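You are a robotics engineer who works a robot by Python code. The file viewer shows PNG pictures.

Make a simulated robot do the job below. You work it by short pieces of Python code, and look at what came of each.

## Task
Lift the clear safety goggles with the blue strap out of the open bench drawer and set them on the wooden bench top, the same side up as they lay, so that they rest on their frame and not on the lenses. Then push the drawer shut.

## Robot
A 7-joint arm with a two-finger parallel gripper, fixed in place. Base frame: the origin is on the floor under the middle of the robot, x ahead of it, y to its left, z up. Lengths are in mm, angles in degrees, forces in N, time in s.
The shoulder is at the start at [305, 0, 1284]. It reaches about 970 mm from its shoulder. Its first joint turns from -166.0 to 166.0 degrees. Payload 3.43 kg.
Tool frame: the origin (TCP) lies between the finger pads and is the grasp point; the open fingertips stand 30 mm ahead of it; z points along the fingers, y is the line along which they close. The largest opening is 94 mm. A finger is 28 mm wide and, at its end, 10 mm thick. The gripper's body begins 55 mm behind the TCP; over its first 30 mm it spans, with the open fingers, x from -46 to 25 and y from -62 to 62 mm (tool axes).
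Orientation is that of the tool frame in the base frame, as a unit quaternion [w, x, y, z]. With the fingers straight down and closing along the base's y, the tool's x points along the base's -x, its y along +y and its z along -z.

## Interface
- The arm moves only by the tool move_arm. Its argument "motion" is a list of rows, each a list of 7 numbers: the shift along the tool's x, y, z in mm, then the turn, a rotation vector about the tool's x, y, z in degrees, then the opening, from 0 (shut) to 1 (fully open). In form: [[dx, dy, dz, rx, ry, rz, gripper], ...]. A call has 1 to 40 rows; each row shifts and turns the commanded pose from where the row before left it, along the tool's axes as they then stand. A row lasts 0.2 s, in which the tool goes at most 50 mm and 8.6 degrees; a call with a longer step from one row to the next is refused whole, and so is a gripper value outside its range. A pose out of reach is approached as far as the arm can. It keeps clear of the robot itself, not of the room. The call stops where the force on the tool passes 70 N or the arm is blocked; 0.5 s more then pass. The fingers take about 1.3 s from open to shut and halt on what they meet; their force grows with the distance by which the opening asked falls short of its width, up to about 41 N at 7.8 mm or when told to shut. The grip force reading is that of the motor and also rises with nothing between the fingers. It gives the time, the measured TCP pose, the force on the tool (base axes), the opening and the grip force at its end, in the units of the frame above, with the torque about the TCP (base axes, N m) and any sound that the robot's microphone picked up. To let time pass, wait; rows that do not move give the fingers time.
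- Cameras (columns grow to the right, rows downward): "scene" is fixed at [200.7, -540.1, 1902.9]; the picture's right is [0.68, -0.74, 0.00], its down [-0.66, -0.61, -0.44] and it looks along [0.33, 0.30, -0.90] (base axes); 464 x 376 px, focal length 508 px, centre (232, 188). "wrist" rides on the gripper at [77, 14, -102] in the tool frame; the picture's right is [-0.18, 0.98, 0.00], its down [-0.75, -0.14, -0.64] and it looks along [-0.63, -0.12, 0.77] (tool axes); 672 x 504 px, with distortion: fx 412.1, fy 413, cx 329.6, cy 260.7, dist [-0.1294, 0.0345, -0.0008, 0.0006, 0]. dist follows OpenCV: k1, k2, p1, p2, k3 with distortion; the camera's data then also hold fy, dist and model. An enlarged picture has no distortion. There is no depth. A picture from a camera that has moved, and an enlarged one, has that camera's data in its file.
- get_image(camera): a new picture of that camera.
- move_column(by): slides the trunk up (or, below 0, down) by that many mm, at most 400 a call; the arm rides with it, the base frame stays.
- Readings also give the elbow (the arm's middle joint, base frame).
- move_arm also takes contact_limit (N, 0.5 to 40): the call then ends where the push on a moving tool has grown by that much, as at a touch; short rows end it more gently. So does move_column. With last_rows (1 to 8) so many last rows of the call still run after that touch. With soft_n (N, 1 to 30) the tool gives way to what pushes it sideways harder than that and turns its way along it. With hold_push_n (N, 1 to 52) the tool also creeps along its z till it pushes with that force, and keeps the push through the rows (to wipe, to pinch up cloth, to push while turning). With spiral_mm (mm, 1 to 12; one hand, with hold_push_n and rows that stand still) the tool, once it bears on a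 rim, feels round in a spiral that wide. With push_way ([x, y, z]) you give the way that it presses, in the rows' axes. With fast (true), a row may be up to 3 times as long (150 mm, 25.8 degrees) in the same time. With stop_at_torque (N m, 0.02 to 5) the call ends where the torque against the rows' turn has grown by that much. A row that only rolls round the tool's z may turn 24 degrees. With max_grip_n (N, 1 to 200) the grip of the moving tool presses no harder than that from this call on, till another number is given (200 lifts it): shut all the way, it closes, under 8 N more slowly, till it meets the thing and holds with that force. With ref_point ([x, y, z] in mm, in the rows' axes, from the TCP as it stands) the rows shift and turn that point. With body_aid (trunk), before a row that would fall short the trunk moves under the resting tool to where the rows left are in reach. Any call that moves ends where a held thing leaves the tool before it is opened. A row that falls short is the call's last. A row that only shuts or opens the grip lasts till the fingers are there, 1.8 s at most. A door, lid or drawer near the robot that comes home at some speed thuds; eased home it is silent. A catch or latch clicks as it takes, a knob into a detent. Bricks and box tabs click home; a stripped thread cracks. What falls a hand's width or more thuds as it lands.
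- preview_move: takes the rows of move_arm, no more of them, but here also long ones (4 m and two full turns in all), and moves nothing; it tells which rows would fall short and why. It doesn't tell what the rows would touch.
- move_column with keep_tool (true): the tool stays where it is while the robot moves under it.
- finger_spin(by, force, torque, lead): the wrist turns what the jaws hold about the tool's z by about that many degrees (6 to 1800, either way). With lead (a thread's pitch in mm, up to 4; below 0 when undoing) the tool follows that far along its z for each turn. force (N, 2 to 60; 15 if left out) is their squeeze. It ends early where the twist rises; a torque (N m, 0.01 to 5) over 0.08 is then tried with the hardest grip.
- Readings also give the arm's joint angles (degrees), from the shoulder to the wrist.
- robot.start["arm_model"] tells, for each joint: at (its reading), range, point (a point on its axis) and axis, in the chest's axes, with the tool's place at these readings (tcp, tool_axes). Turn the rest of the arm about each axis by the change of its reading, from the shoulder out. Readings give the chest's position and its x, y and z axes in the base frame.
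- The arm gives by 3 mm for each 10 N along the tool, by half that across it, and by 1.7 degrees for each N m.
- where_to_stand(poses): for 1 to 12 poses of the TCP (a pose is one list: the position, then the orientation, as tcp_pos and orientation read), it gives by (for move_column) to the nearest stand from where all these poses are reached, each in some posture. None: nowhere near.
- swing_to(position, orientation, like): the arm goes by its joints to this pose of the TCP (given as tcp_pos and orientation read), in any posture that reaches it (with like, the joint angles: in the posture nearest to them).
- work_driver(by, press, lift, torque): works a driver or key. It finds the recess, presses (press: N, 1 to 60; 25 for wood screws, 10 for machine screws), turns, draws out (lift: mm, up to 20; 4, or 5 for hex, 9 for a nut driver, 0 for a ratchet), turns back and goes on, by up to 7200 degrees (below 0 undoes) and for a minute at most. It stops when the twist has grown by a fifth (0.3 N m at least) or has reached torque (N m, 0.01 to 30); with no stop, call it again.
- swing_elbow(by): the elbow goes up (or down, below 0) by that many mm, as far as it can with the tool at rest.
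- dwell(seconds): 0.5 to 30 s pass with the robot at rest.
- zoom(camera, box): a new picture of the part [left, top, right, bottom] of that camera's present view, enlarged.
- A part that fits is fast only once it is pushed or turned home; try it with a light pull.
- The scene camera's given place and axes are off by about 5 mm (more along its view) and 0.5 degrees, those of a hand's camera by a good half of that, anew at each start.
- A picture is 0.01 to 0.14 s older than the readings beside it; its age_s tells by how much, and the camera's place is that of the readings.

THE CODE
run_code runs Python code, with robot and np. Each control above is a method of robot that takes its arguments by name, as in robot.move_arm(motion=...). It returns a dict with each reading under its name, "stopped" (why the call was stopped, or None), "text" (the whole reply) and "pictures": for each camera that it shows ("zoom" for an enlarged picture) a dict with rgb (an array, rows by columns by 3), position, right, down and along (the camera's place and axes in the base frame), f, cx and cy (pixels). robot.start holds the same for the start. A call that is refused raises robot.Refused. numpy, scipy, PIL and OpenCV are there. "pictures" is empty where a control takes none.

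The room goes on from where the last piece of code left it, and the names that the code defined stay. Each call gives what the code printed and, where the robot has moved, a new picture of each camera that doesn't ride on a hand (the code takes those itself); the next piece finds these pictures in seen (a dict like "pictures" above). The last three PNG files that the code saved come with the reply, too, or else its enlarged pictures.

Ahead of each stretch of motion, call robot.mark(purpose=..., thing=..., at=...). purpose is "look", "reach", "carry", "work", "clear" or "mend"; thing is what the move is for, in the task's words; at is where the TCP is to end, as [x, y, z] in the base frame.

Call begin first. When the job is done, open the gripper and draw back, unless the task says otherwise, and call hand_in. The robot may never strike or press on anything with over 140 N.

Request:
begin()

```text
The code runs in /workdir/runs/start0.
time: 0.0
tcp_pos: [274.8, -421.5, 1178.6]
orientation: [-0.001, 0.0, 1.0, 0.0]
contact_force: [-0.2, 0.4, 0.1]
moment: [0.0, 0.02, 0.0]
width: 94.2
grip_force: 0.0
joint angles: [37.2, 98.0, 79.1, 122.9, 77.3, 94.7, 18.6]
elbow: [598.3, -268.7, 1345.3]
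trunk travel left (down, up): [-399.0, 91.0]
chest position: [306.7, -0.7, 1282.4]
chest axes: [[1.0, -0.0002, -0.0013], [0.0002, 1.0, 0.0007], [0.0013, -0.0007, 1.0]]
at 0 s; pictures: scene
```

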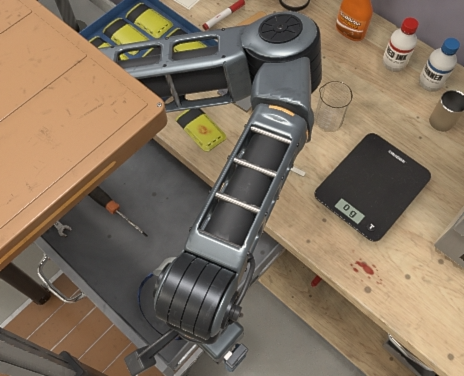

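```python
from PIL import Image
import json
print({k:v for k,v in robot.start.items() if k not in('pictures',)})
s=robot.get_image(camera='scene'); w=robot.get_image(camera='wrist')
for n,r in (('scene',s),('wrist',w)):
    p=r['pictures'][n]
    print({k:v for k,v in p.items() if k!='rgb'})
Image.fromarray(s['pictures']['scene']['rgb']).resize((1392,1128),Image.LANCZOS).save('s.png')
Image.fromarray(w['pictures']['wrist']['rgb']).save('w.png')
```

```text
{'stopped': None, 'text': 'time: 0.0\ntcp_pos: [274.8, -421.5, 1178.6]\norientation: [-0.001, 0.0, 1.0, 0.0]\ncontact_force: [-0.2, 0.4, 0.1]\nmoment: [0.0, 0.02, 0.0]\nwidth: 94.2\ngrip_force: 0.0\njoint angles: [37.2, 98.0, 79.1, 122.9, 77.3, 94.7, 18.6]\nelbow: [598.3, -268.7, 1345.3]\ntrunk travel left (down, up): [-399.0, 91.0]\nchest position: [306.7, -0.7, 1282.4]\nchest axes: [[1.0, -0.0002, -0.0013], [0.0002, 1.0, 0.0007], [0.0013, -0.0007, 1.0]]', 'time': 0.0, 'tcp_pos': [274.8, -421.5, 1178.6], 'orientation': [-0.001, 0.0, 1.0, 0.0], 'contact_force': [-0.2, 0.4, 0.1], 'moment': [0.0, 0.02, 0.0], 'width': 94.2, 'grip_force': 0.0, 'joint angles': [37.2, 98.0, 79.1, 122.9, 77.3, 94.7, 18.6], 'elbow': [598.3, -268.7, 1345.3], 'trunk travel left (down, up)': [-399.0, 91.0], 'chest position': [306.7, -0.7, 1282.4], 'chest axes': [[1.0, -0.0002, -0.0013], [0.0002, 1.0, 0.0007], [0.0013, -0.0007, 1.0]], 'arm_model': {'at': [37.18, 98.01, 79.07, 122.9, 77.31, 94.71, 18.65], 'range': [[-164.0, 164.0], [-84.0, 124.0], [-147.0, 147.0], [2.0, 147.0], [-164.0, 164.0], [-115.0, 115.0], [-172.0, 172.0]], 'point': [[-1.8, 0.9, 101.2], [-1.6, 0.9, 1.2], [93.7, -71.4, 18.2], [292.1, -270.1, 65.2], [196.9, -342.3, 83.1], [-32.5, -419.6, 102.7], [-32.4, -419.6, 32.7]], 'axis': [[0.0013, -0.0007, -1.0], [-0.6043, -0.7967, -0.0002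], [0.7888, -0.5984, 0.1407], [-0.0044, -0.2344, -0.9721], [-0.9445, -0.3183, 0.081], [0.3194, -0.9476, 0.001], [0.0015, -0.0006, -1.0]], 'slides': [False, False, False, False, False, False, False], 'tcp': [-32.2, -419.7, -102.3], 'tool_axes': [[-1.0, 0.0003, -0.0015], [0.0003, 1.0, -0.0006], [0.0015, -0.0006, -1.0]]}}
{'position': array([ 200.7, -540.1, 1902.9]), 'right': array([ 0.676 , -0.7369,  0.    ]), 'down': array([-0.6602, -0.6056, -0.4443]), 'along': array([ 0.3274,  0.3004, -0.8959]), 'f': 508.2, 'cx': 232.0, 'cy': 188.0, 'age_s': 0.136}
{'position': array([ 198.8, -407.3, 1280.8]), 'right': array([1.859e-01, 9.825e-01, 9.000e-04]), 'down': array([ 0.754 , -0.1433,  0.6411]), 'along': array([ 0.6299, -0.1185, -0.7675]), 'f': 412.1, 'cx': 329.6, 'cy': 260.7, 'fy': 413.0, 'dist': array([-0.1294,  0.0345, -0.0008,  0.0006,  0.    ]), 'model': 'radial', 'age_s': 0.134}
at 0 s; pictures: s.png, w.png
```

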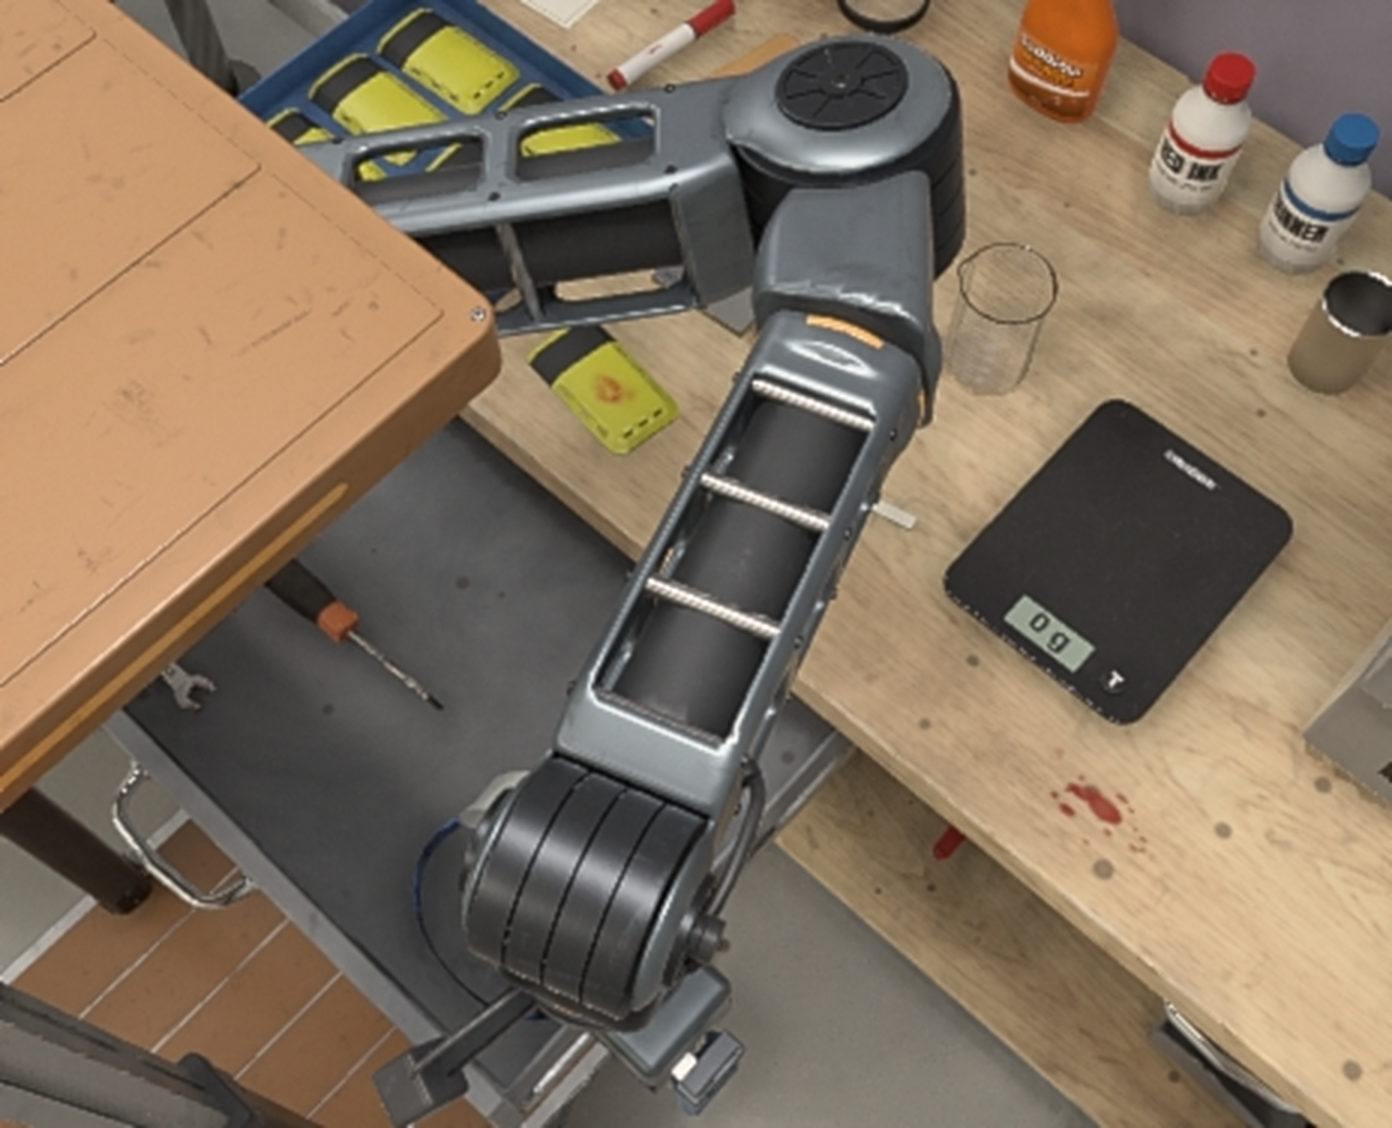

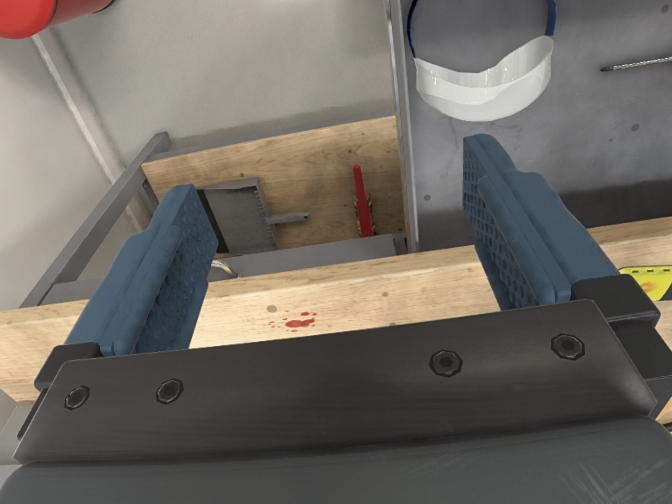

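```python
S0=s['pictures']['scene']; W0=w['pictures']['wrist']
z1=robot.zoom(camera='wrist',box=[380,0,600,165])['pictures']['zoom']
z2=robot.zoom(camera='scene',box=[100,236,272,376])['pictures']['zoom']
z3=robot.zoom(camera='scene',box=[0,200,172,340])['pictures']['zoom']
for i,z in enumerate((z1,z2,z3)):
    print(z['rgb'].shape,{k:v for k,v in z.items() if k!='rgb'})
    Image.fromarray(z['rgb']).save(f'z{i}.png')
```

```text
(506, 672, 3) {'position': array([ 198.8, -407.3, 1280.8]), 'right': array([1.859e-01, 9.825e-01, 9.000e-04]), 'down': array([ 0.754 , -0.1433,  0.6411]), 'along': array([ 0.6299, -0.1185, -0.7675]), 'f': 1095.2, 'cx': -127.5, 'cy': 761.4, 'age_s': 0.134}
(376, 464, 3) {'position': array([ 200.7, -540.1, 1902.9]), 'right': array([ 0.676 , -0.7369,  0.    ]), 'down': array([-0.6602, -0.6056, -0.4443]), 'along': array([ 0.3274,  0.3004, -0.8959]), 'f': 1364.9, 'cx': 355.5, 'cy': -128.9, 'age_s': 0.136}
(376, 464, 3) {'position': array([ 200.7, -540.1, 1902.9]), 'right': array([ 0.676 , -0.7369,  0.    ]), 'down': array([-0.6602, -0.6056, -0.4443]), 'along': array([ 0.3274,  0.3004, -0.8959]), 'f': 1364.9, 'cx': 623.1, 'cy': -32.2, 'age_s': 0.136}
at 0 s; pictures: z0.png, z1.png, z2.png
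```

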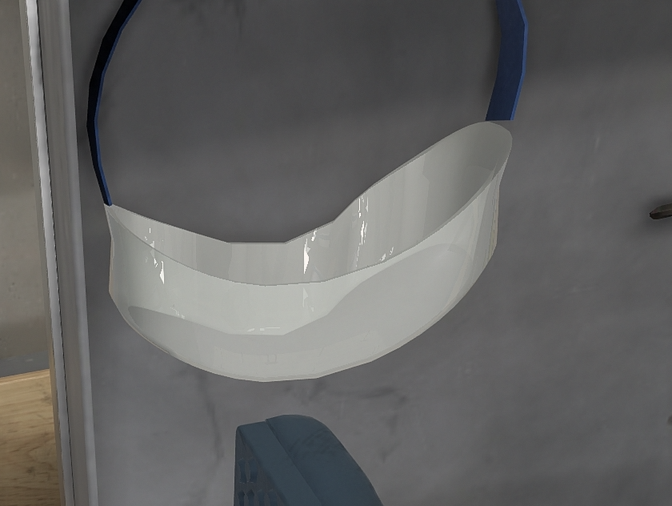

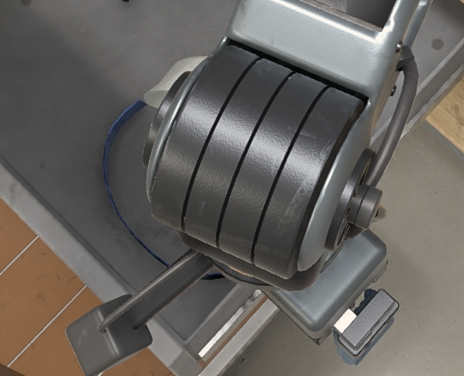

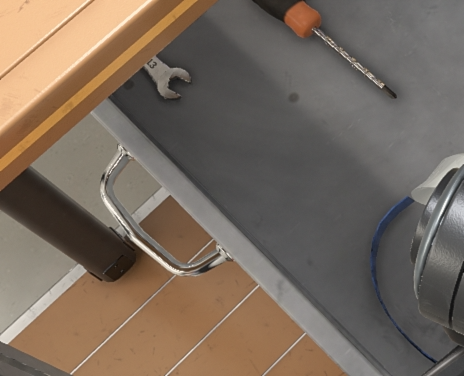

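```python
import cv2
from scipy.spatial.transform import Rotation as R
def ray(p,u,v):
    if 'dist' in p and p.get('dist') is not None:
        K=np.array([[p['f'],0,p['cx']],[0,p.get('fy',p['f']),p['cy']],[0,0,1]])
        x,y=cv2.undistortPointsIter(np.array([[[u,v]]],float),K,np.array(p['dist']),None,None,(3,50,1e-9))[0,0]
    else:
        x=(u-p['cx'])/p['f']; y=(v-p['cy'])/p['f']
    d=np.array(p['along'])+x*np.array(p['right'])+y*np.array(p['down'])
    return np.array(p['position'],float), d/np.linalg.norm(d)
def tri(*obs):
    A=np.zeros((3,3));b=np.zeros(3);rs=[]
    for p,u,v in obs:
        o,d=ray(p,u,v);M=np.eye(3)-np.outer(d,d);A+=M;b+=M@o;rs.append((o,M))
    X=np.linalg.solve(A,b)
    return X.round(1),[round(float(np.linalg.norm(M@(X-o))),1) for o,M in rs]
def atz(p,u,v,z):
    o,d=ray(p,u,v);return (o+d*(z-o[2])/d[2]).round(1)
def proj(p,X):
    d=np.array(X,float)-p['position'];x=d@p['right']/(d@p['along']);y=d@p['down']/(d@p['along'])
    if 'dist' in p:
        k1,k2,p1,p2,k3=p['dist'];r2=x*x+y*y;f=1+k1*r2+k2*r2*r2+k3*r2**3
        x,y=x*f+2*p1*x*y+p2*(r2+2*x*x),y*f+p1*(r2+2*y*y)+2*p2*x*y
    return np.array([p['cx']+p['f']*x,p['cy']+p.get('fy',p['f'])*y])
print('tip',tri((z3,396,97),(z1,650,213)))
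print('stain',tri((S0,365.7,267.4),(W0,299,323)))
print('spot bench',tri((S0,1102/3-.33,869/3-.33),(W0,271,309)))
print('spot drawer',tri((z3,293,97),(W0,635,127)))
print('spot drawer',tri((z2,437,44),(W0,427,198)))
print('strap',tri((z2,141,101),(z1,512,120)))
Image.fromarray(W0['rgb']).resize((1344,1008),Image.LANCZOS).save('w.png')
z4=robot.zoom(camera='scene',box=[230,150,464,340])['pictures']['zoom']
Image.fromarray(z4['rgb']).resize((928,752),Image.LANCZOS).save('z.png')
```

```text
tip (array([387.8, -89. , 747.5]), [0.9, 0.9])
stain (array([ 619.7, -528.9,  895.2]), [1.4, 1.4])
spot bench (array([ 582.6, -558.2,  898.2]), [2.0, 2.0])
spot drawer (array([ 315.1, -183.7, 1028. ]), [39.6, 39.6])
spot drawer (array([ 547.4, -321. ,  740.8]), [0.2, 0.2])
strap (array([ 324.3, -182.6,  801.9]), [1.6, 1.6])
at 0 s; pictures: w.png, z.png
```

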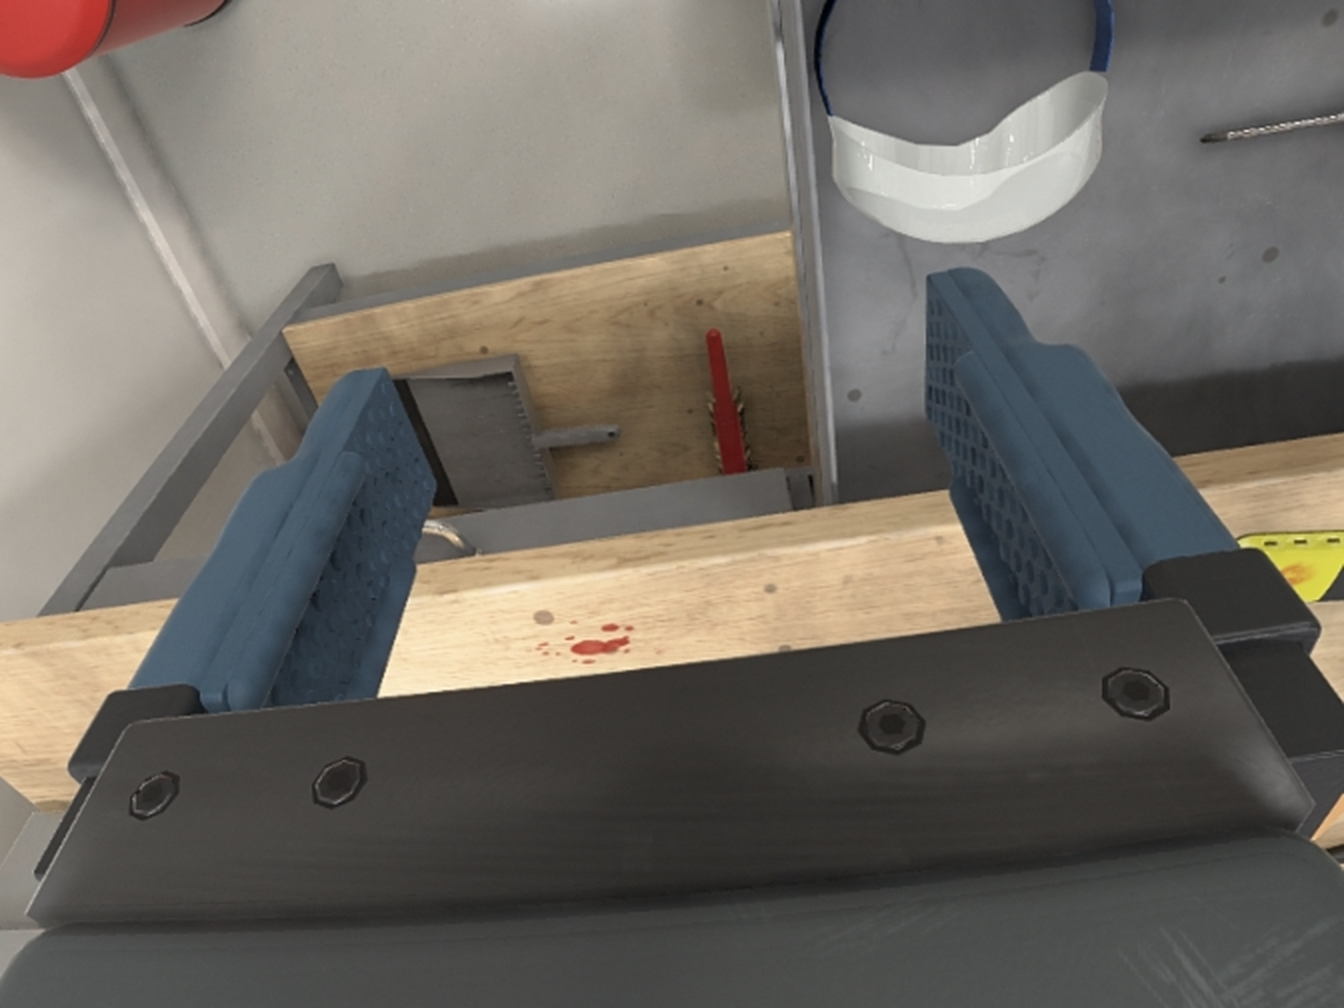

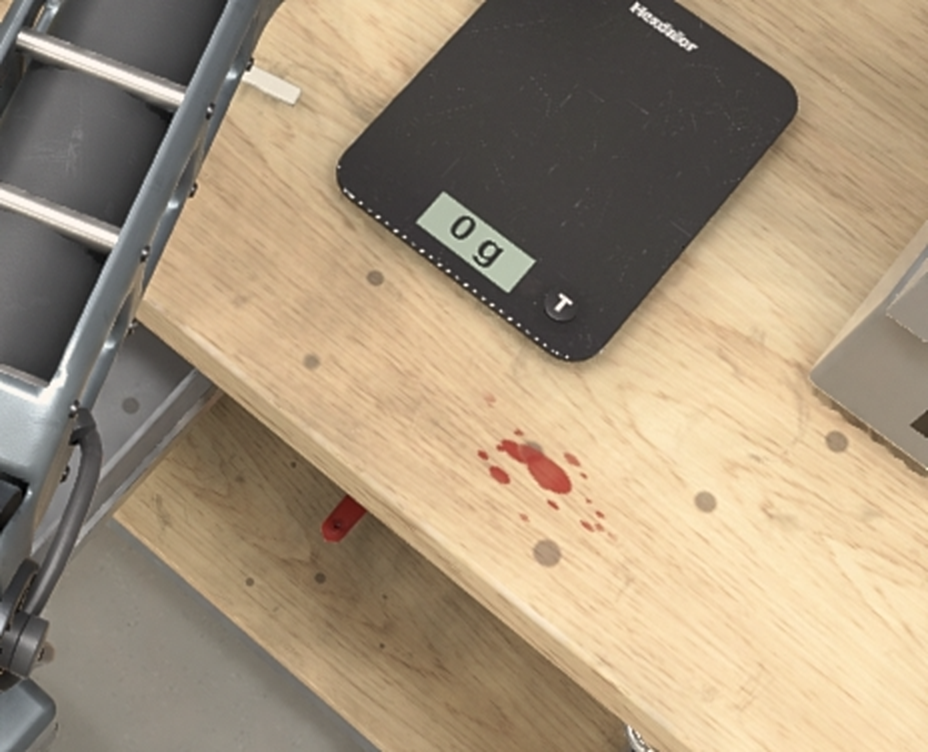

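```python
from PIL import ImageDraw
def plan(p,z,xr,yr,sc=1.0,name='p.png',step=50):
    xs=np.arange(xr[1],xr[0],-1/sc); ys=np.arange(yr[1],yr[0],-1/sc)
    Y,X=np.meshgrid(ys,xs); P=np.stack([X,Y,np.full_like(X,z)],-1).reshape(-1,3)
    uv=proj(p,P)
    d=P-p['position']; bad=(d@p['along'])/np.linalg.norm(d,axis=1)<0.55
    uv[:,bad]=-100
    im=cv2.remap(p['rgb'],uv[0].reshape(X.shape).astype('f4'),uv[1].reshape(X.shape).astype('f4'),cv2.INTER_CUBIC)
    I=Image.fromarray(im);D=ImageDraw.Draw(I,'RGBA')
    for x in range(int(np.ceil(xr[0]/step))*step,xr[1],step):
        r=(xr[1]-x)*sc;D.line([(0,r),(I.width,r)],fill=(0,255,255,70));D.text((2,r),f'x{x}',fill=(255,0,0,255))
    for y in range(int(np.ceil(yr[0]/step))*step,yr[1],step):
        c=(yr[1]-y)*sc;D.line([(c,0),(c,I.height)],fill=(0,255,255,70));D.text((c,2),f'{y}',fill=(255,0,0,255))
    I.save(name)
plan(S0,898,(450,1150),(-900,300),1.1,'a.png')
plan(W0,812,(200,480),(-400,-100),3,'b.png',20)
plan(S0,840,(50,650),(-450,300),1.5,'c.png')
```

```text
at 0 s; pictures: a.png, b.png, c.png
```

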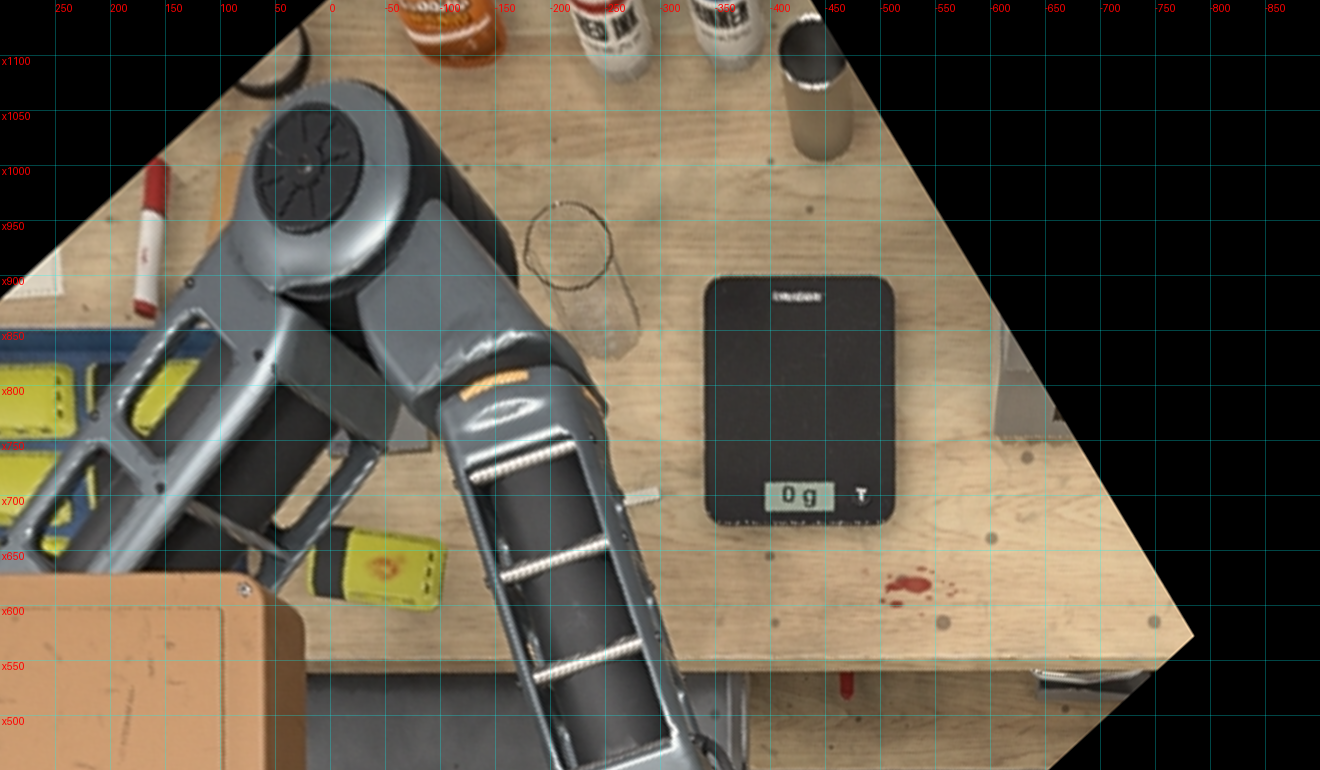

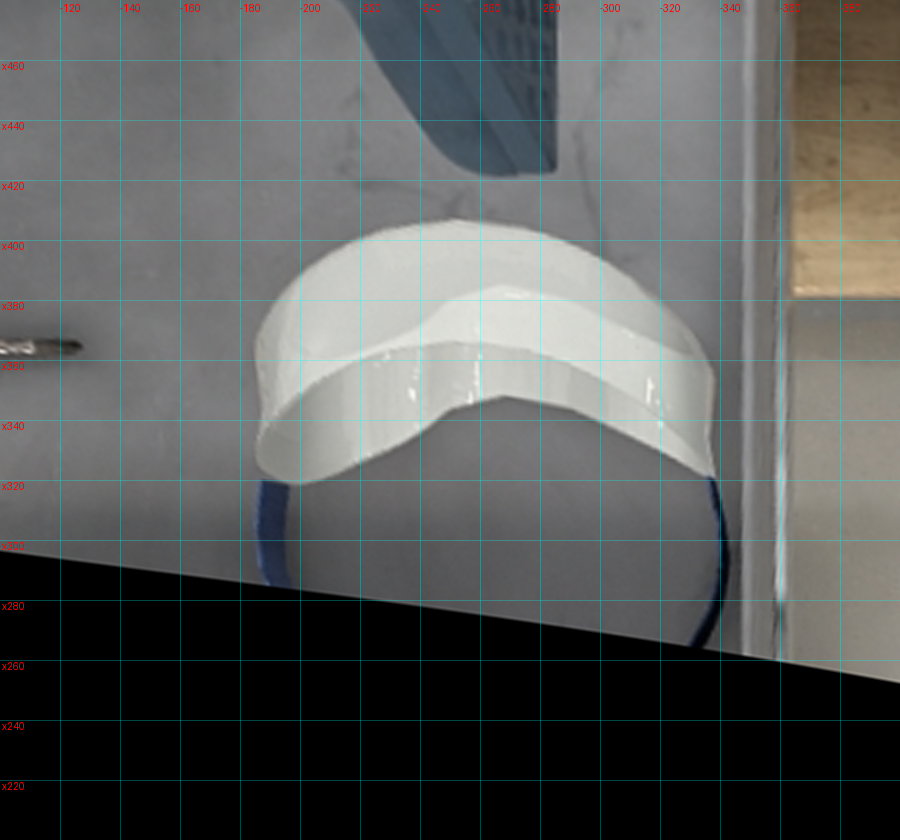

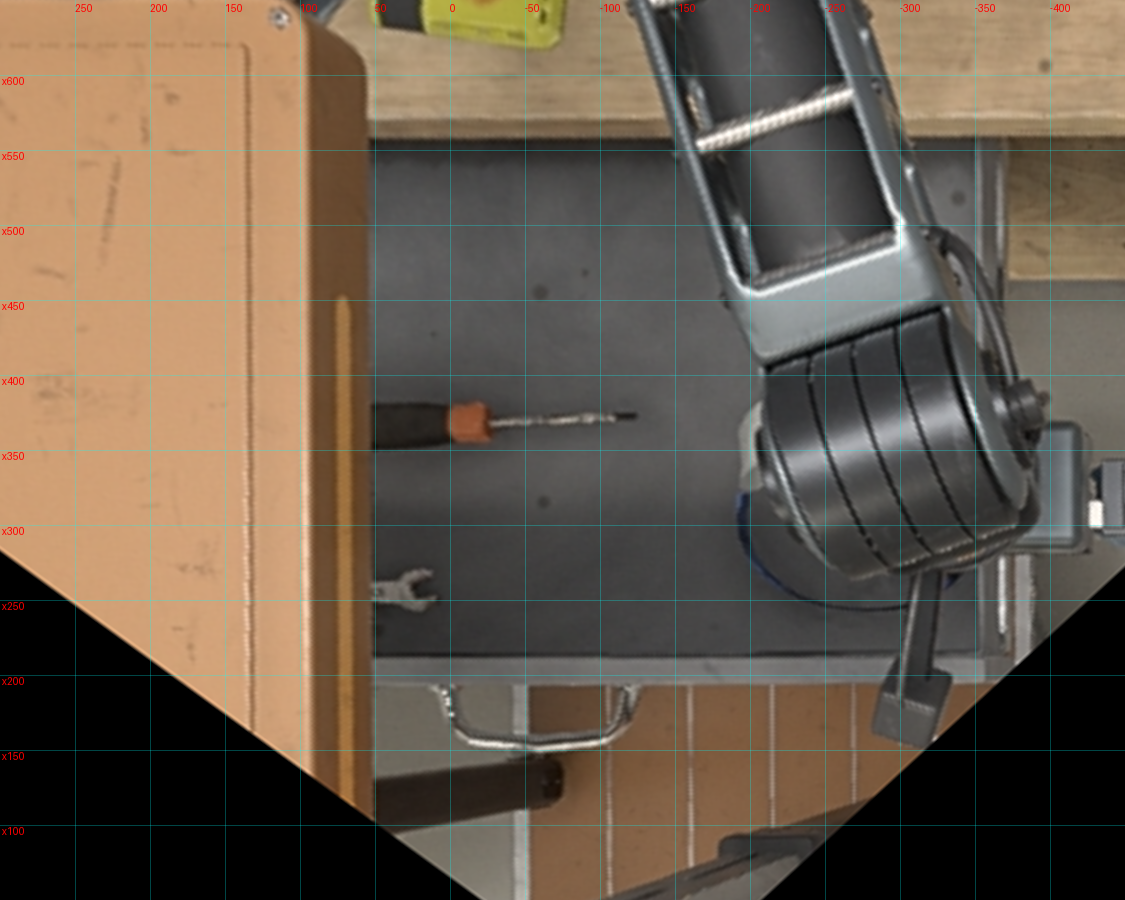

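```python
from scipy.spatial.transform import Slerp
from scipy.interpolate import CubicSpline, PchipInterpolator
st=dict(robot.start)
def Rq(q): return R.from_quat([q[1],q[2],q[3],q[0]])
def qR(r): x,y,z,w=r.as_quat(); return [float(w),float(x),float(y),float(z)]
DOWN=R.from_matrix(np.diag([-1.,1,-1]))
def ori(yaw,tilt=0): # yaw about base z, then tilt about base y (negative => fingers point to +x)
    return R.from_euler('y',tilt,degrees=True)*R.from_euler('z',yaw,degrees=True)*DOWN
def rows_from(poses,p0,r0):
    rows=[];p=np.array(p0,float);r=r0
    for P,Rr,g in poses:
        d=r.inv().apply(np.array(P)-p);rv=(r.inv()*Rr).as_rotvec(degrees=True)
        rows.append([*map(float,d),*map(float,rv),float(np.clip(g,0,1))]);p=np.array(P,float);r=Rr
    return rows
def path(wps,g0,step=40,astep=7.5,start=None,ease=True):
    p0,r0=start if start else (np.array(st['tcp_pos']),Rq(st['orientation']))
    Ps=np.array([p0]+[w[0] for w in wps],float);Rs=R.concatenate([r0]+[w[1] for w in wps]);G=[g0]+[w[2] for w in wps]
    t=[0]
    for i in range(len(wps)):
        t.append(t[-1]+max(np.linalg.norm(Ps[i+1]-Ps[i])/step,(Rs[i].inv()*Rs[i+1]).magnitude()*57.3/astep,1e-3))
    f=PchipInterpolator(t,Ps) if len(wps)>1 else (lambda u:np.array([np.interp(u,t,Ps[:,k]) for k in range(3)]).T)
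    sl=Slerp(t,Rs);n=int(np.ceil(t[-1]))+(1 if ease else 0)
    while True:
        wts=np.ones(n)
        if ease and n>=3: wts[0]=wts[-1]=0.5
        u=np.minimum(np.cumsum(wts)/wts.sum()*t[-1],t[-1])
        rows=rows_from(list(zip(f(u),[sl(x) for x in u],np.interp(u,t,G))),p0,r0)
        a=np.array(rows)
        if np.linalg.norm(a[:,:3],axis=1).max()<49 and np.linalg.norm(a[:,3:6],axis=1).max()<8.4: return rows
        n+=1
def go(rows,**k):
    global st
    r=robot.move_arm(motion=rows,**k);st=r;print(r['text']);return r
for yaw in(-90,90):
    rows=path([([386,-258,930],ori(yaw),0.85),([386,-258,815],ori(yaw),0.85),([386,-258,1020],ori(yaw),0.85),([710,-660,1020],ori(yaw),.85)],1)
    print(yaw,len(rows),robot.preview_move(motion=rows)['text'])
for t in (0,-20,-35):
    print(t,robot.where_to_stand(poses=[[120,-40,815]+qR(ori(0,t)),[320,-40,815]+qR(ori(0,t)),[510,-40,815]+qR(ori(0,t))])['text'])
```

```text
Traceback (most recent call last):
  File "code5", line 37, in <module>
    print(yaw,len(rows),robot.preview_move(motion=rows)['text'])
                        ~~~~~~~~~~~~~~~~~~^^^^^^^^^^^^^
Refused: the rows must be a list of 1 to 40 entries
at 0 s; pictures: none, as the robot has not moved
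```

```python
cur=lambda:(np.array(st['tcp_pos']),Rq(st['orientation']))
for yaw in(-90,90):
    rows=rows_from([([386,-258,930],ori(yaw),0.85),([386,-258,815],ori(yaw),0.85),([386,-258,1020],ori(yaw),0.85),([710,-660,1020],ori(yaw),.85)],*cur())
    print(yaw,len(rows),robot.preview_move(motion=rows))
for t in (0,-20,-35):
    print(t,robot.where_to_stand(poses=[[120,-40,815]+qR(ori(0,t)),[320,-40,815]+qR(ori(0,t)),[510,-40,815]+qR(ori(0,t))])['text'])
```

```text
-90 4 {'stopped': None, 'text': 'would fall short: row 3, 4 (row 3: joint 4 at its end (1 is at the shoulder); short by 58.0 mm and 0.0 degrees; no clear posture reaches the last pose from here; it does with the tool turned by [-21.0, -21.0, 0.0] degrees about the base axes; with body_aid the robot looks for a place from which the rows are in reach)', 'would fall short': 'row 3, 4 (row 3: joint 4 at its end (1 is at the shoulder); short by 58.0 mm and 0.0 degrees; no clear posture reaches the last pose from here; it does with the tool turned by [-21.0, -21.0, 0.0] degrees about the base axes; with body_aid the robot looks for a place from which the rows are in reach)', 'pictures': {}}
90 4 {'stopped': None, 'text': 'would fall short: row 3, 4 (row 3: joint 4 at its end (1 is at the shoulder); short by 58.0 mm and 0.0 degrees; no clear posture reaches the last pose from here; it does with the tool turned by [-21.0, -21.0, 0.0] degrees about the base axes; with body_aid the robot looks for a place from which the rows are in reach)', 'would fall short': 'row 3, 4 (row 3: joint 4 at its end (1 is at the shoulder); short by 58.0 mm and 0.0 degrees; no clear posture reaches the last pose from here; it does with the tool turned by [-21.0, -21.0, 0.0] degrees about the base axes; with body_aid the robot looks for a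 place from which the rows are in reach)', 'pictures': {}}
0 by: None
-20 by: None
-35 by: None
at 0 s; pictures: scene
```

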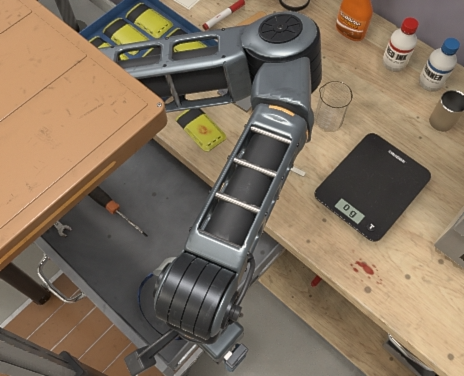

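```python
AM=robot.start['arm_model'];q0=np.array(AM['at']);PT=np.array(AM['point']);AX=np.array(AM['axis']);RG=np.array(AM['range'])
CH=np.array(robot.start['chest position'])
def fk(q,dz=0):
    Rt=np.eye(3);t=np.zeros(3);pts=[]
    for i in range(7):
        pts.append(Rt@PT[i]+t)
        Ri=R.from_rotvec(AX[i]/np.linalg.norm(AX[i])*np.radians(q[i]-q0[i])).as_matrix()
        t=t+Rt@(PT[i]-Ri@PT[i]);Rt=Rt@Ri
    o=CH+[0,0,dz]
    return Rt@np.array(AM['tcp'])+t+o,Rt@np.array(AM['tool_axes']).T,np.array(pts)+o
for j4 in (2,20,40,90,123,140,147):
    q=q0.copy();q[3]=j4;_,_,p=fk(q);print(j4,np.linalg.norm(p[5]-p[1]).round())
def wts(p,r): return robot.where_to_stand(poses=[list(map(float,p))+qR(r)])['text']
for y in (-40,-150,-260):
  for t in (0,-30,-60):
    print(y,t,[wts([x,y,815],ori(0,t)) for x in (120,160,240,320,420,510)])
for p in ([710,-660,972],[710,-220,972],[640,-660,972],[386,-258,1000],[386,-258,815]):
    print(p,wts(p,ori(-90)),wts(p,ori(90)))
```

```text
2 761.0
20 762.0
40 741.0
90 594.0
123 433.0
140 336.0
147 294.0
-40 0 ['by: 0.0', 'by: 0.0', 'by: None', 'by: None', 'by: None', 'by: 0.0']
-40 -30 ['by: None', 'by: 0.0', 'by: 0.0', 'by: 0.0', 'by: 0.0', 'by: 0.0']
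-40 -60 ['by: 0.0', 'by: 0.0', 'by: 0.0', 'by: 0.0', 'by: 0.0', 'by: 0.0']
-150 0 ['by: 0.0', 'by: 0.0', 'by: 0.0', 'by: 0.0', 'by: 0.0', 'by: 0.0']
-150 -30 ['by: 0.0', 'by: 0.0', 'by: 0.0', 'by: 0.0', 'by: 0.0', 'by: 0.0']
-150 -60 ['by: 0.0', 'by: 0.0', 'by: 0.0', 'by: 0.0', 'by: 0.0', 'by: 0.0']
-260 0 ['by: None', 'by: None', 'by: 0.0', 'by: 0.0', 'by: 0.0', 'by: 0.0']
-260 -30 ['by: None', 'by: None', 'by: None', 'by: 0.0', 'by: 0.0', 'by: 0.0']
-260 -60 ['by: None', 'by: None', 'by: None', 'by: None', 'by: 0.0', 'by: 0.0']
[710, -660, 972] by: None by: None
[710, -220, 972] by: 0.0 by: 0.0
[640, -660, 972] by: None by: None
[386, -258, 1000] by: None by: None
[386, -258, 815] by: 0.0 by: 0.0
at 0 s; pictures: scene
```

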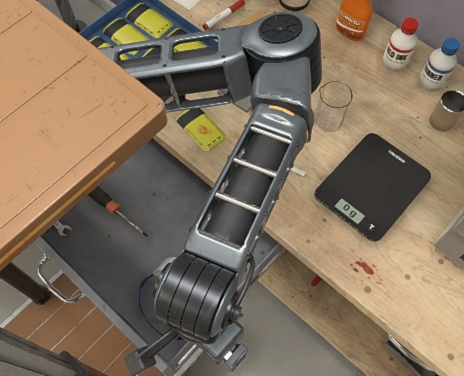

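```python
rows=path([([360,-320,985],ori(-68),0.88),([385,-260,890],ori(-90),0.85)],1)
print(len(rows),robot.preview_move(motion=rows)['text'])
r2=path([([385,-260,810],ori(-90),.85),([395,-260,880],ori(-90),.85),([490,-260,1000],ori(-90),.85),([710,-220,1010],ori(-90),.85)],.85,start=(np.array([385,-260,890]),ori(-90)))
print(len(r2),robot.preview_move(motion=rows+r2)['text'])
print(np.round(rows,1))
```

```text
14 every row is in reach
15 would fall short: row 29 (row 29: joint 7 at its end (1 is at the shoulder); short by 23.0 mm and 0.0 degrees; another posture of the arm reaches the last pose; with body_aid the robot looks for a place from which the rows are in reach)
[[-4.6  2.2  6.3 -0.  -0.   3.5  1. ]
 [-8.8  6.2 14.  -0.  -0.   6.9  1. ]
 [-7.6  8.8 15.9 -0.  -0.   6.9  1. ]
 [-5.9 11.  17.6 -0.  -0.   6.9  1. ]
 [-3.9 12.7 19.2 -0.  -0.   6.9  0.9]
 [-1.7 14.  20.5 -0.  -0.   6.9  0.9]
 [ 0.7 14.7 21.7 -0.  -0.   6.9  0.9]
 [ 3.1 15.  22.7 -0.  -0.   6.9  0.9]
 [ 5.4 14.8 23.5 -0.  -0.   6.9  0.9]
 [ 7.6 14.2 24.2 -0.  -0.   6.9  0.9]
 [10.4 13.6 25.7 -0.  -0.   6.9  0.9]
 [15.3 13.  29.4  0.   0.   6.9  0.9]
 [18.8 11.3 31.7  0.   0.   6.9  0.9]
 [10.3  4.5 16.2  0.   0.   3.5  0.8]]
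at 0 s; pictures: scene
```

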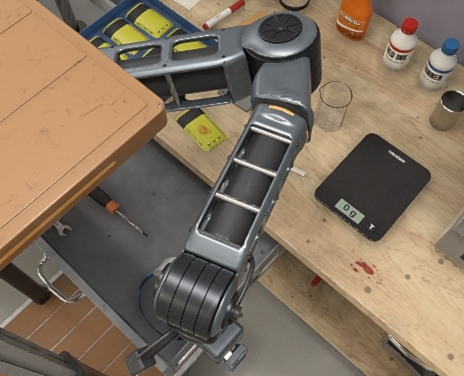

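```python
rows=path([([360,-320,990],ori(68),0.88),([385,-260,900],ori(90),0.85)],1)
r2=path([([385,-260,810],ori(90),.85),([395,-260,880],ori(90),.85),([490,-260,1000],ori(90),.85),([710,-220,1010],ori(90),.85)],.85,start=(np.array([385,-260,900]),ori(90)))
pv=robot.preview_move(motion=rows+r2)['text'];print(pv)
if pv.startswith('every'):
    robot.mark(purpose='reach',thing='safety goggles',at=[385,-260,810])
    r=go(rows)
    W1=robot.get_image(camera='wrist')['pictures']['wrist'];S1=robot.get_image(camera='scene')['pictures']['scene']
    Image.fromarray(W1['rgb']).resize((1344,1008),Image.LANCZOS).save('w.png')
    Image.fromarray(S1['rgb']).resize((1392,1128),Image.LANCZOS).save('s.png')
    plan(S1,898,(450,1150),(-900,300),1.1,'a.png')
```

```text
every row is in reach
time: 4.0
tcp_pos: [383.7, -258.9, 901.7]
orientation: [-0.002, -0.707, 0.708, 0.002]
contact_force: [-0.5, 0.1, -0.6]
moment: [-0.04, -0.03, 0.01]
width: 81.1
grip_force: 0.0
joint angles: [6.2, 76.3, 120.3, 142.3, 122.4, 83.4, -63.8]
elbow: [687.5, -74.8, 1167.5]
joints allow a turn about the tool's z of: [270.0, -130.0]
trunk travel left (down, up): [-399.0, 91.0]
chest position: [306.7, -0.8, 1282.7]
chest axes: [[1.0, 0.0001, -0.0014], [-0.0001, 1.0, 0.0002], [0.0014, -0.0002, 1.0]]
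at 4 s; pictures: scene, w.png, s.png, a.png
```

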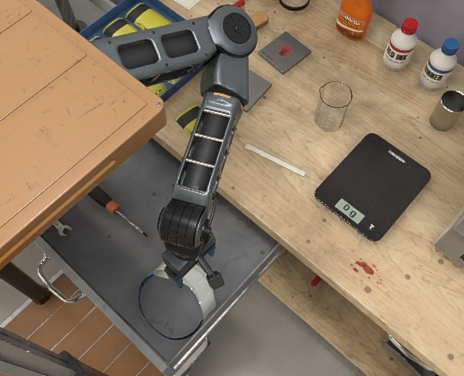

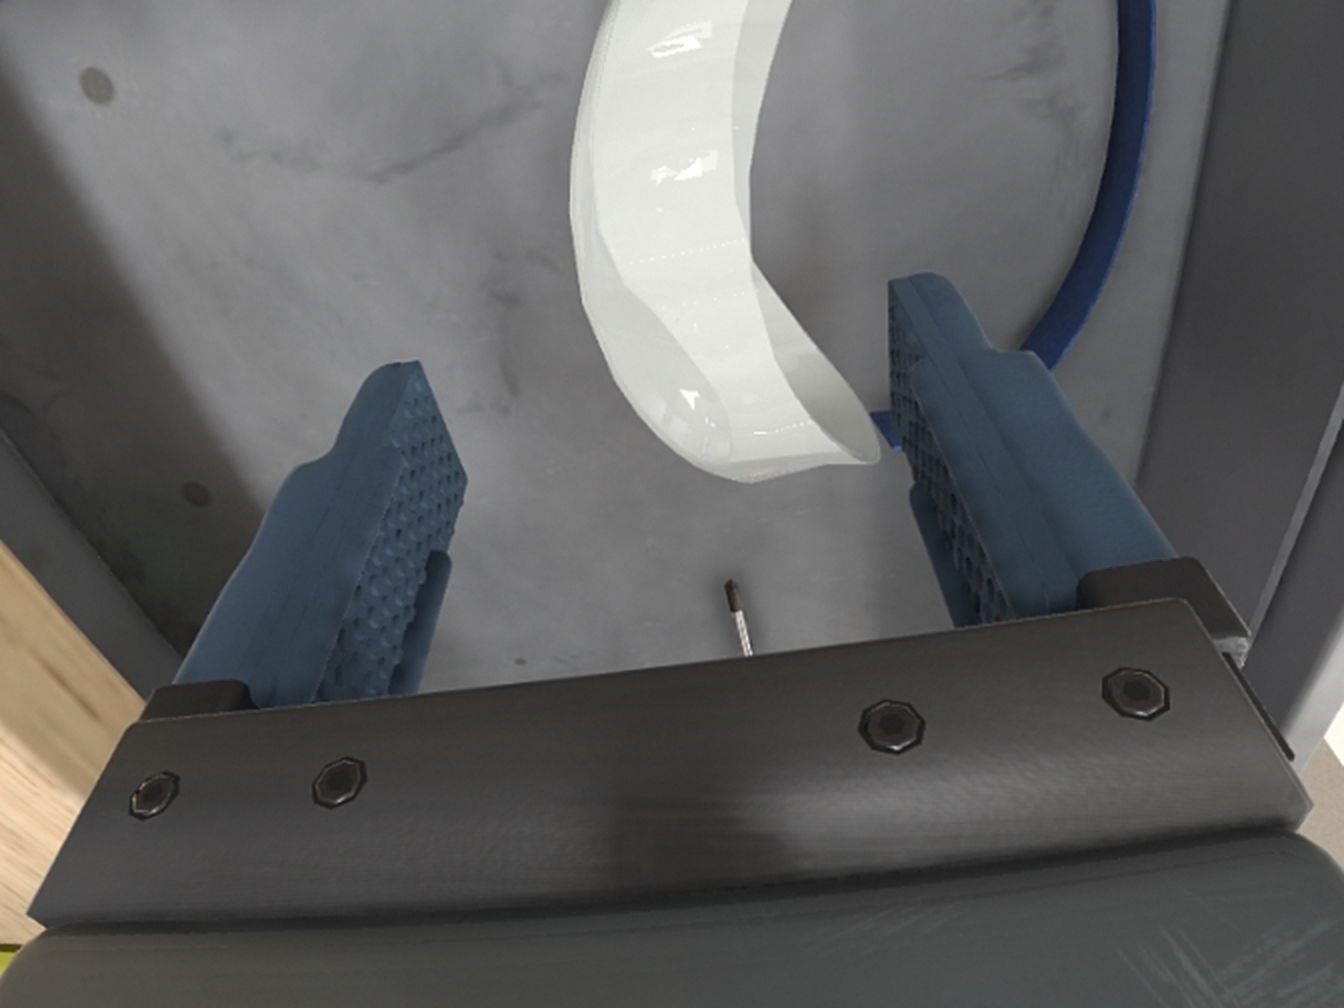

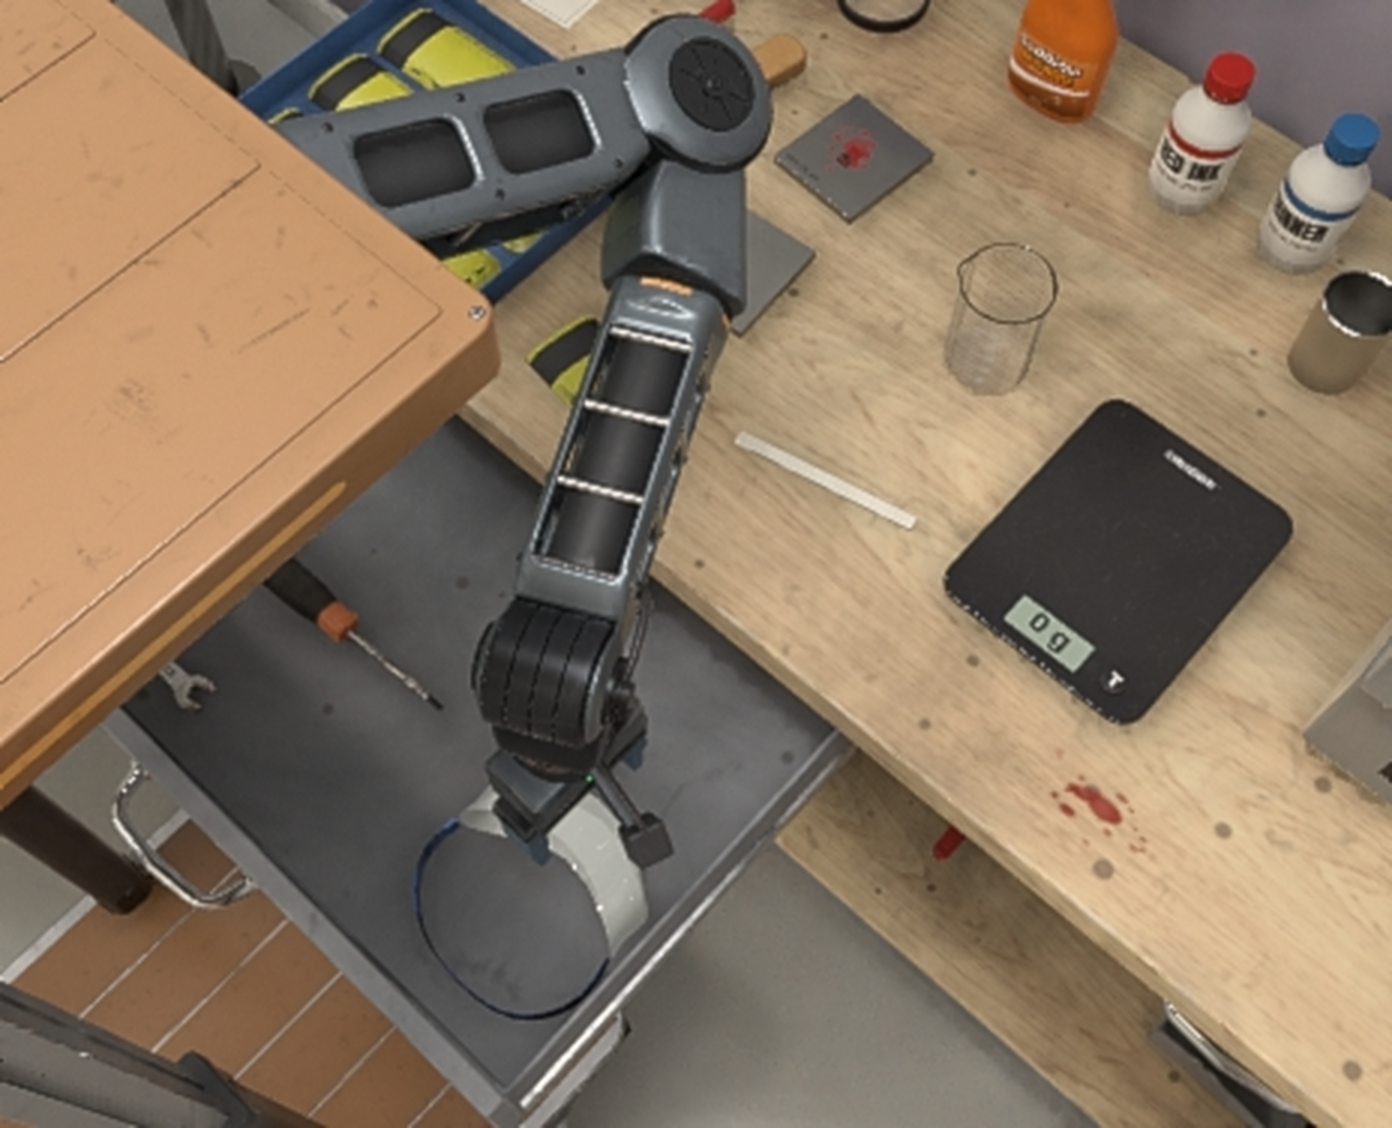

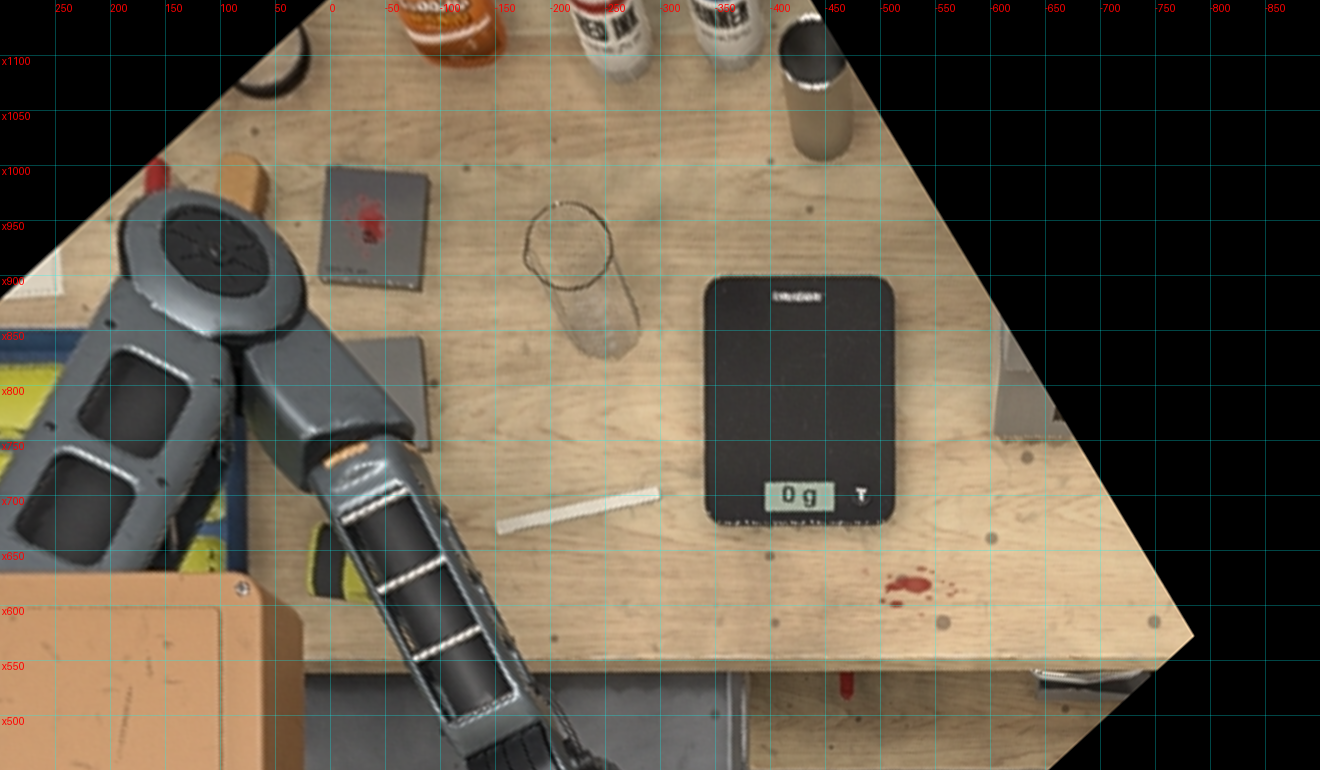

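```python
za=robot.zoom(camera='scene',box=[235,128,315,193])['pictures']['zoom']
Image.fromarray(za['rgb']).resize((928,752),Image.LANCZOS).save('z.png')
zb=robot.zoom(camera='scene',box=[125,255,235,345])['pictures']['zoom']
Image.fromarray(zb['rgb']).resize((928,752),Image.LANCZOS).save('z2.png')
print('tip',tri((W1,364.5,290),(z1,650,213)))
print('spot',tri((W1,48,42.5),(W0,427,197.5)))
print('spot2',tri((W1,98,246.5),(W0,635,127)))
print('strap top end',tri((W1,889/2,447/2),(z1,512,120)),tri((W1,870/2,412/2),(z1,487,120)))
print('nose',tri((W1,751/2,255/2),(z1,335,218)))
for z in (800,810,820,830):
    print(z,'W1 inner',[atz(W1,u/2,v/2,z) for u,v in ((736,60),(733,150),(750,260))],'outer',[atz(W1,u/2,v/2,z) for u,v in ((590,60),(572,170),(583,295))])
    print(z,'W0 inner',[atz(z1,u,v,z) for u,v in ((215,279),(280,285),(345,277))],'outer',[atz(z1,u,v,z) for u,v in ((210,373),(270,381),(350,368))])
plan(W1,812,(200,480),(-400,-100),3,'b.png',20)
```

```text
tip (array([385.4, -91.1, 751.7]), [0.4, 0.4])
spot (array([ 530.1, -325.3,  766. ]), [0.1, 0.1])
spot2 (array([ 189.5, -439.7, 1251.1]), [44.9, 44.9])
strap top end (array([ 325.4, -177.4,  792. ]), [0.8, 0.8]) (array([ 327.9, -179.4,  774.6]), [1.1, 1.1])
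nose (array([ 359.4, -232.1,  757.5]), [1.9, 1.9])
800 W1 inner [array([ 358.2, -298.8,  800. ]), array([ 361.7, -278.9,  800. ]), array([ 361.3, -250.5,  800. ])] outer [array([ 390.6, -305. ,  800. ]), array([ 400.7, -281.6,  800. ]), array([ 405.9, -249.2,  800. ])]
800 W0 inner [array([ 361.8, -291.9,  800. ]), array([ 369.4, -265.1,  800. ]), array([ 371.1, -238.6,  800. ])] outer [array([ 401.7, -293.7,  800. ]), array([ 410.3, -267.5,  800. ]), array([ 411. , -233.1,  800. ])]
810 W1 inner [array([ 358.8, -300.6,  810. ]), array([ 362.1, -281.7,  810. ]), array([ 361.7, -254.7,  810. ])] outer [array([ 389.6, -306.5,  810. ]), array([ 399.2, -284.3,  810. ]), array([ 404.1, -253.5,  810. ])]
810 W0 inner [array([ 358.4, -294.3,  810. ]), array([ 365.8, -268. ,  810. ]), array([ 367.6, -242.1,  810. ])] outer [array([ 397.5, -296. ,  810. ]), array([ 405.9, -270.4,  810. ]), array([ 406.5, -236.7,  810. ])]
820 W1 inner [array([ 359.3, -302.5,  820. ]), array([ 362.5, -284.5,  820. ]), array([ 362.1, -258.9,  820. ])] outer [array([ 388.5, -308.1,  820. ]), array([ 397.6, -287. ,  820. ]), array([ 402.3, -257.8,  820. ])]
820 W0 inner [array([ 355.1, -296.7,  820. ]), array([ 362.3, -271. ,  820. ]), array([ 364. , -245.6,  820. ])] outer [array([ 393.3, -298.4,  820. ]), array([ 401.5, -273.3,  820. ]), array([ 402.1, -240.4,  820. ])]
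830 W1 inner [array([ 359.9, -304.3,  830. ]), array([ 362.9, -287.4,  830. ]), array([ 362.5, -263.2,  830. ])] outer [array([ 387.5, -309.6,  830. ]), array([ 396.1, -289.7,  830. ]), array([ 400.5, -262.1,  830. ])]
830 W0 inner [array([ 351.7, -299.1,  830. ]), array([ 358.7, -274. ,  830. ]), array([ 360.4, -249.1,  830. ])] outer [array([ 389.1, -300.7,  830. ]), array([ 397.1, -276.2,  830. ]), array([ 397.7, -244. ,  830. ])]
at 4 s; pictures: z.png, z2.png, b.png
```

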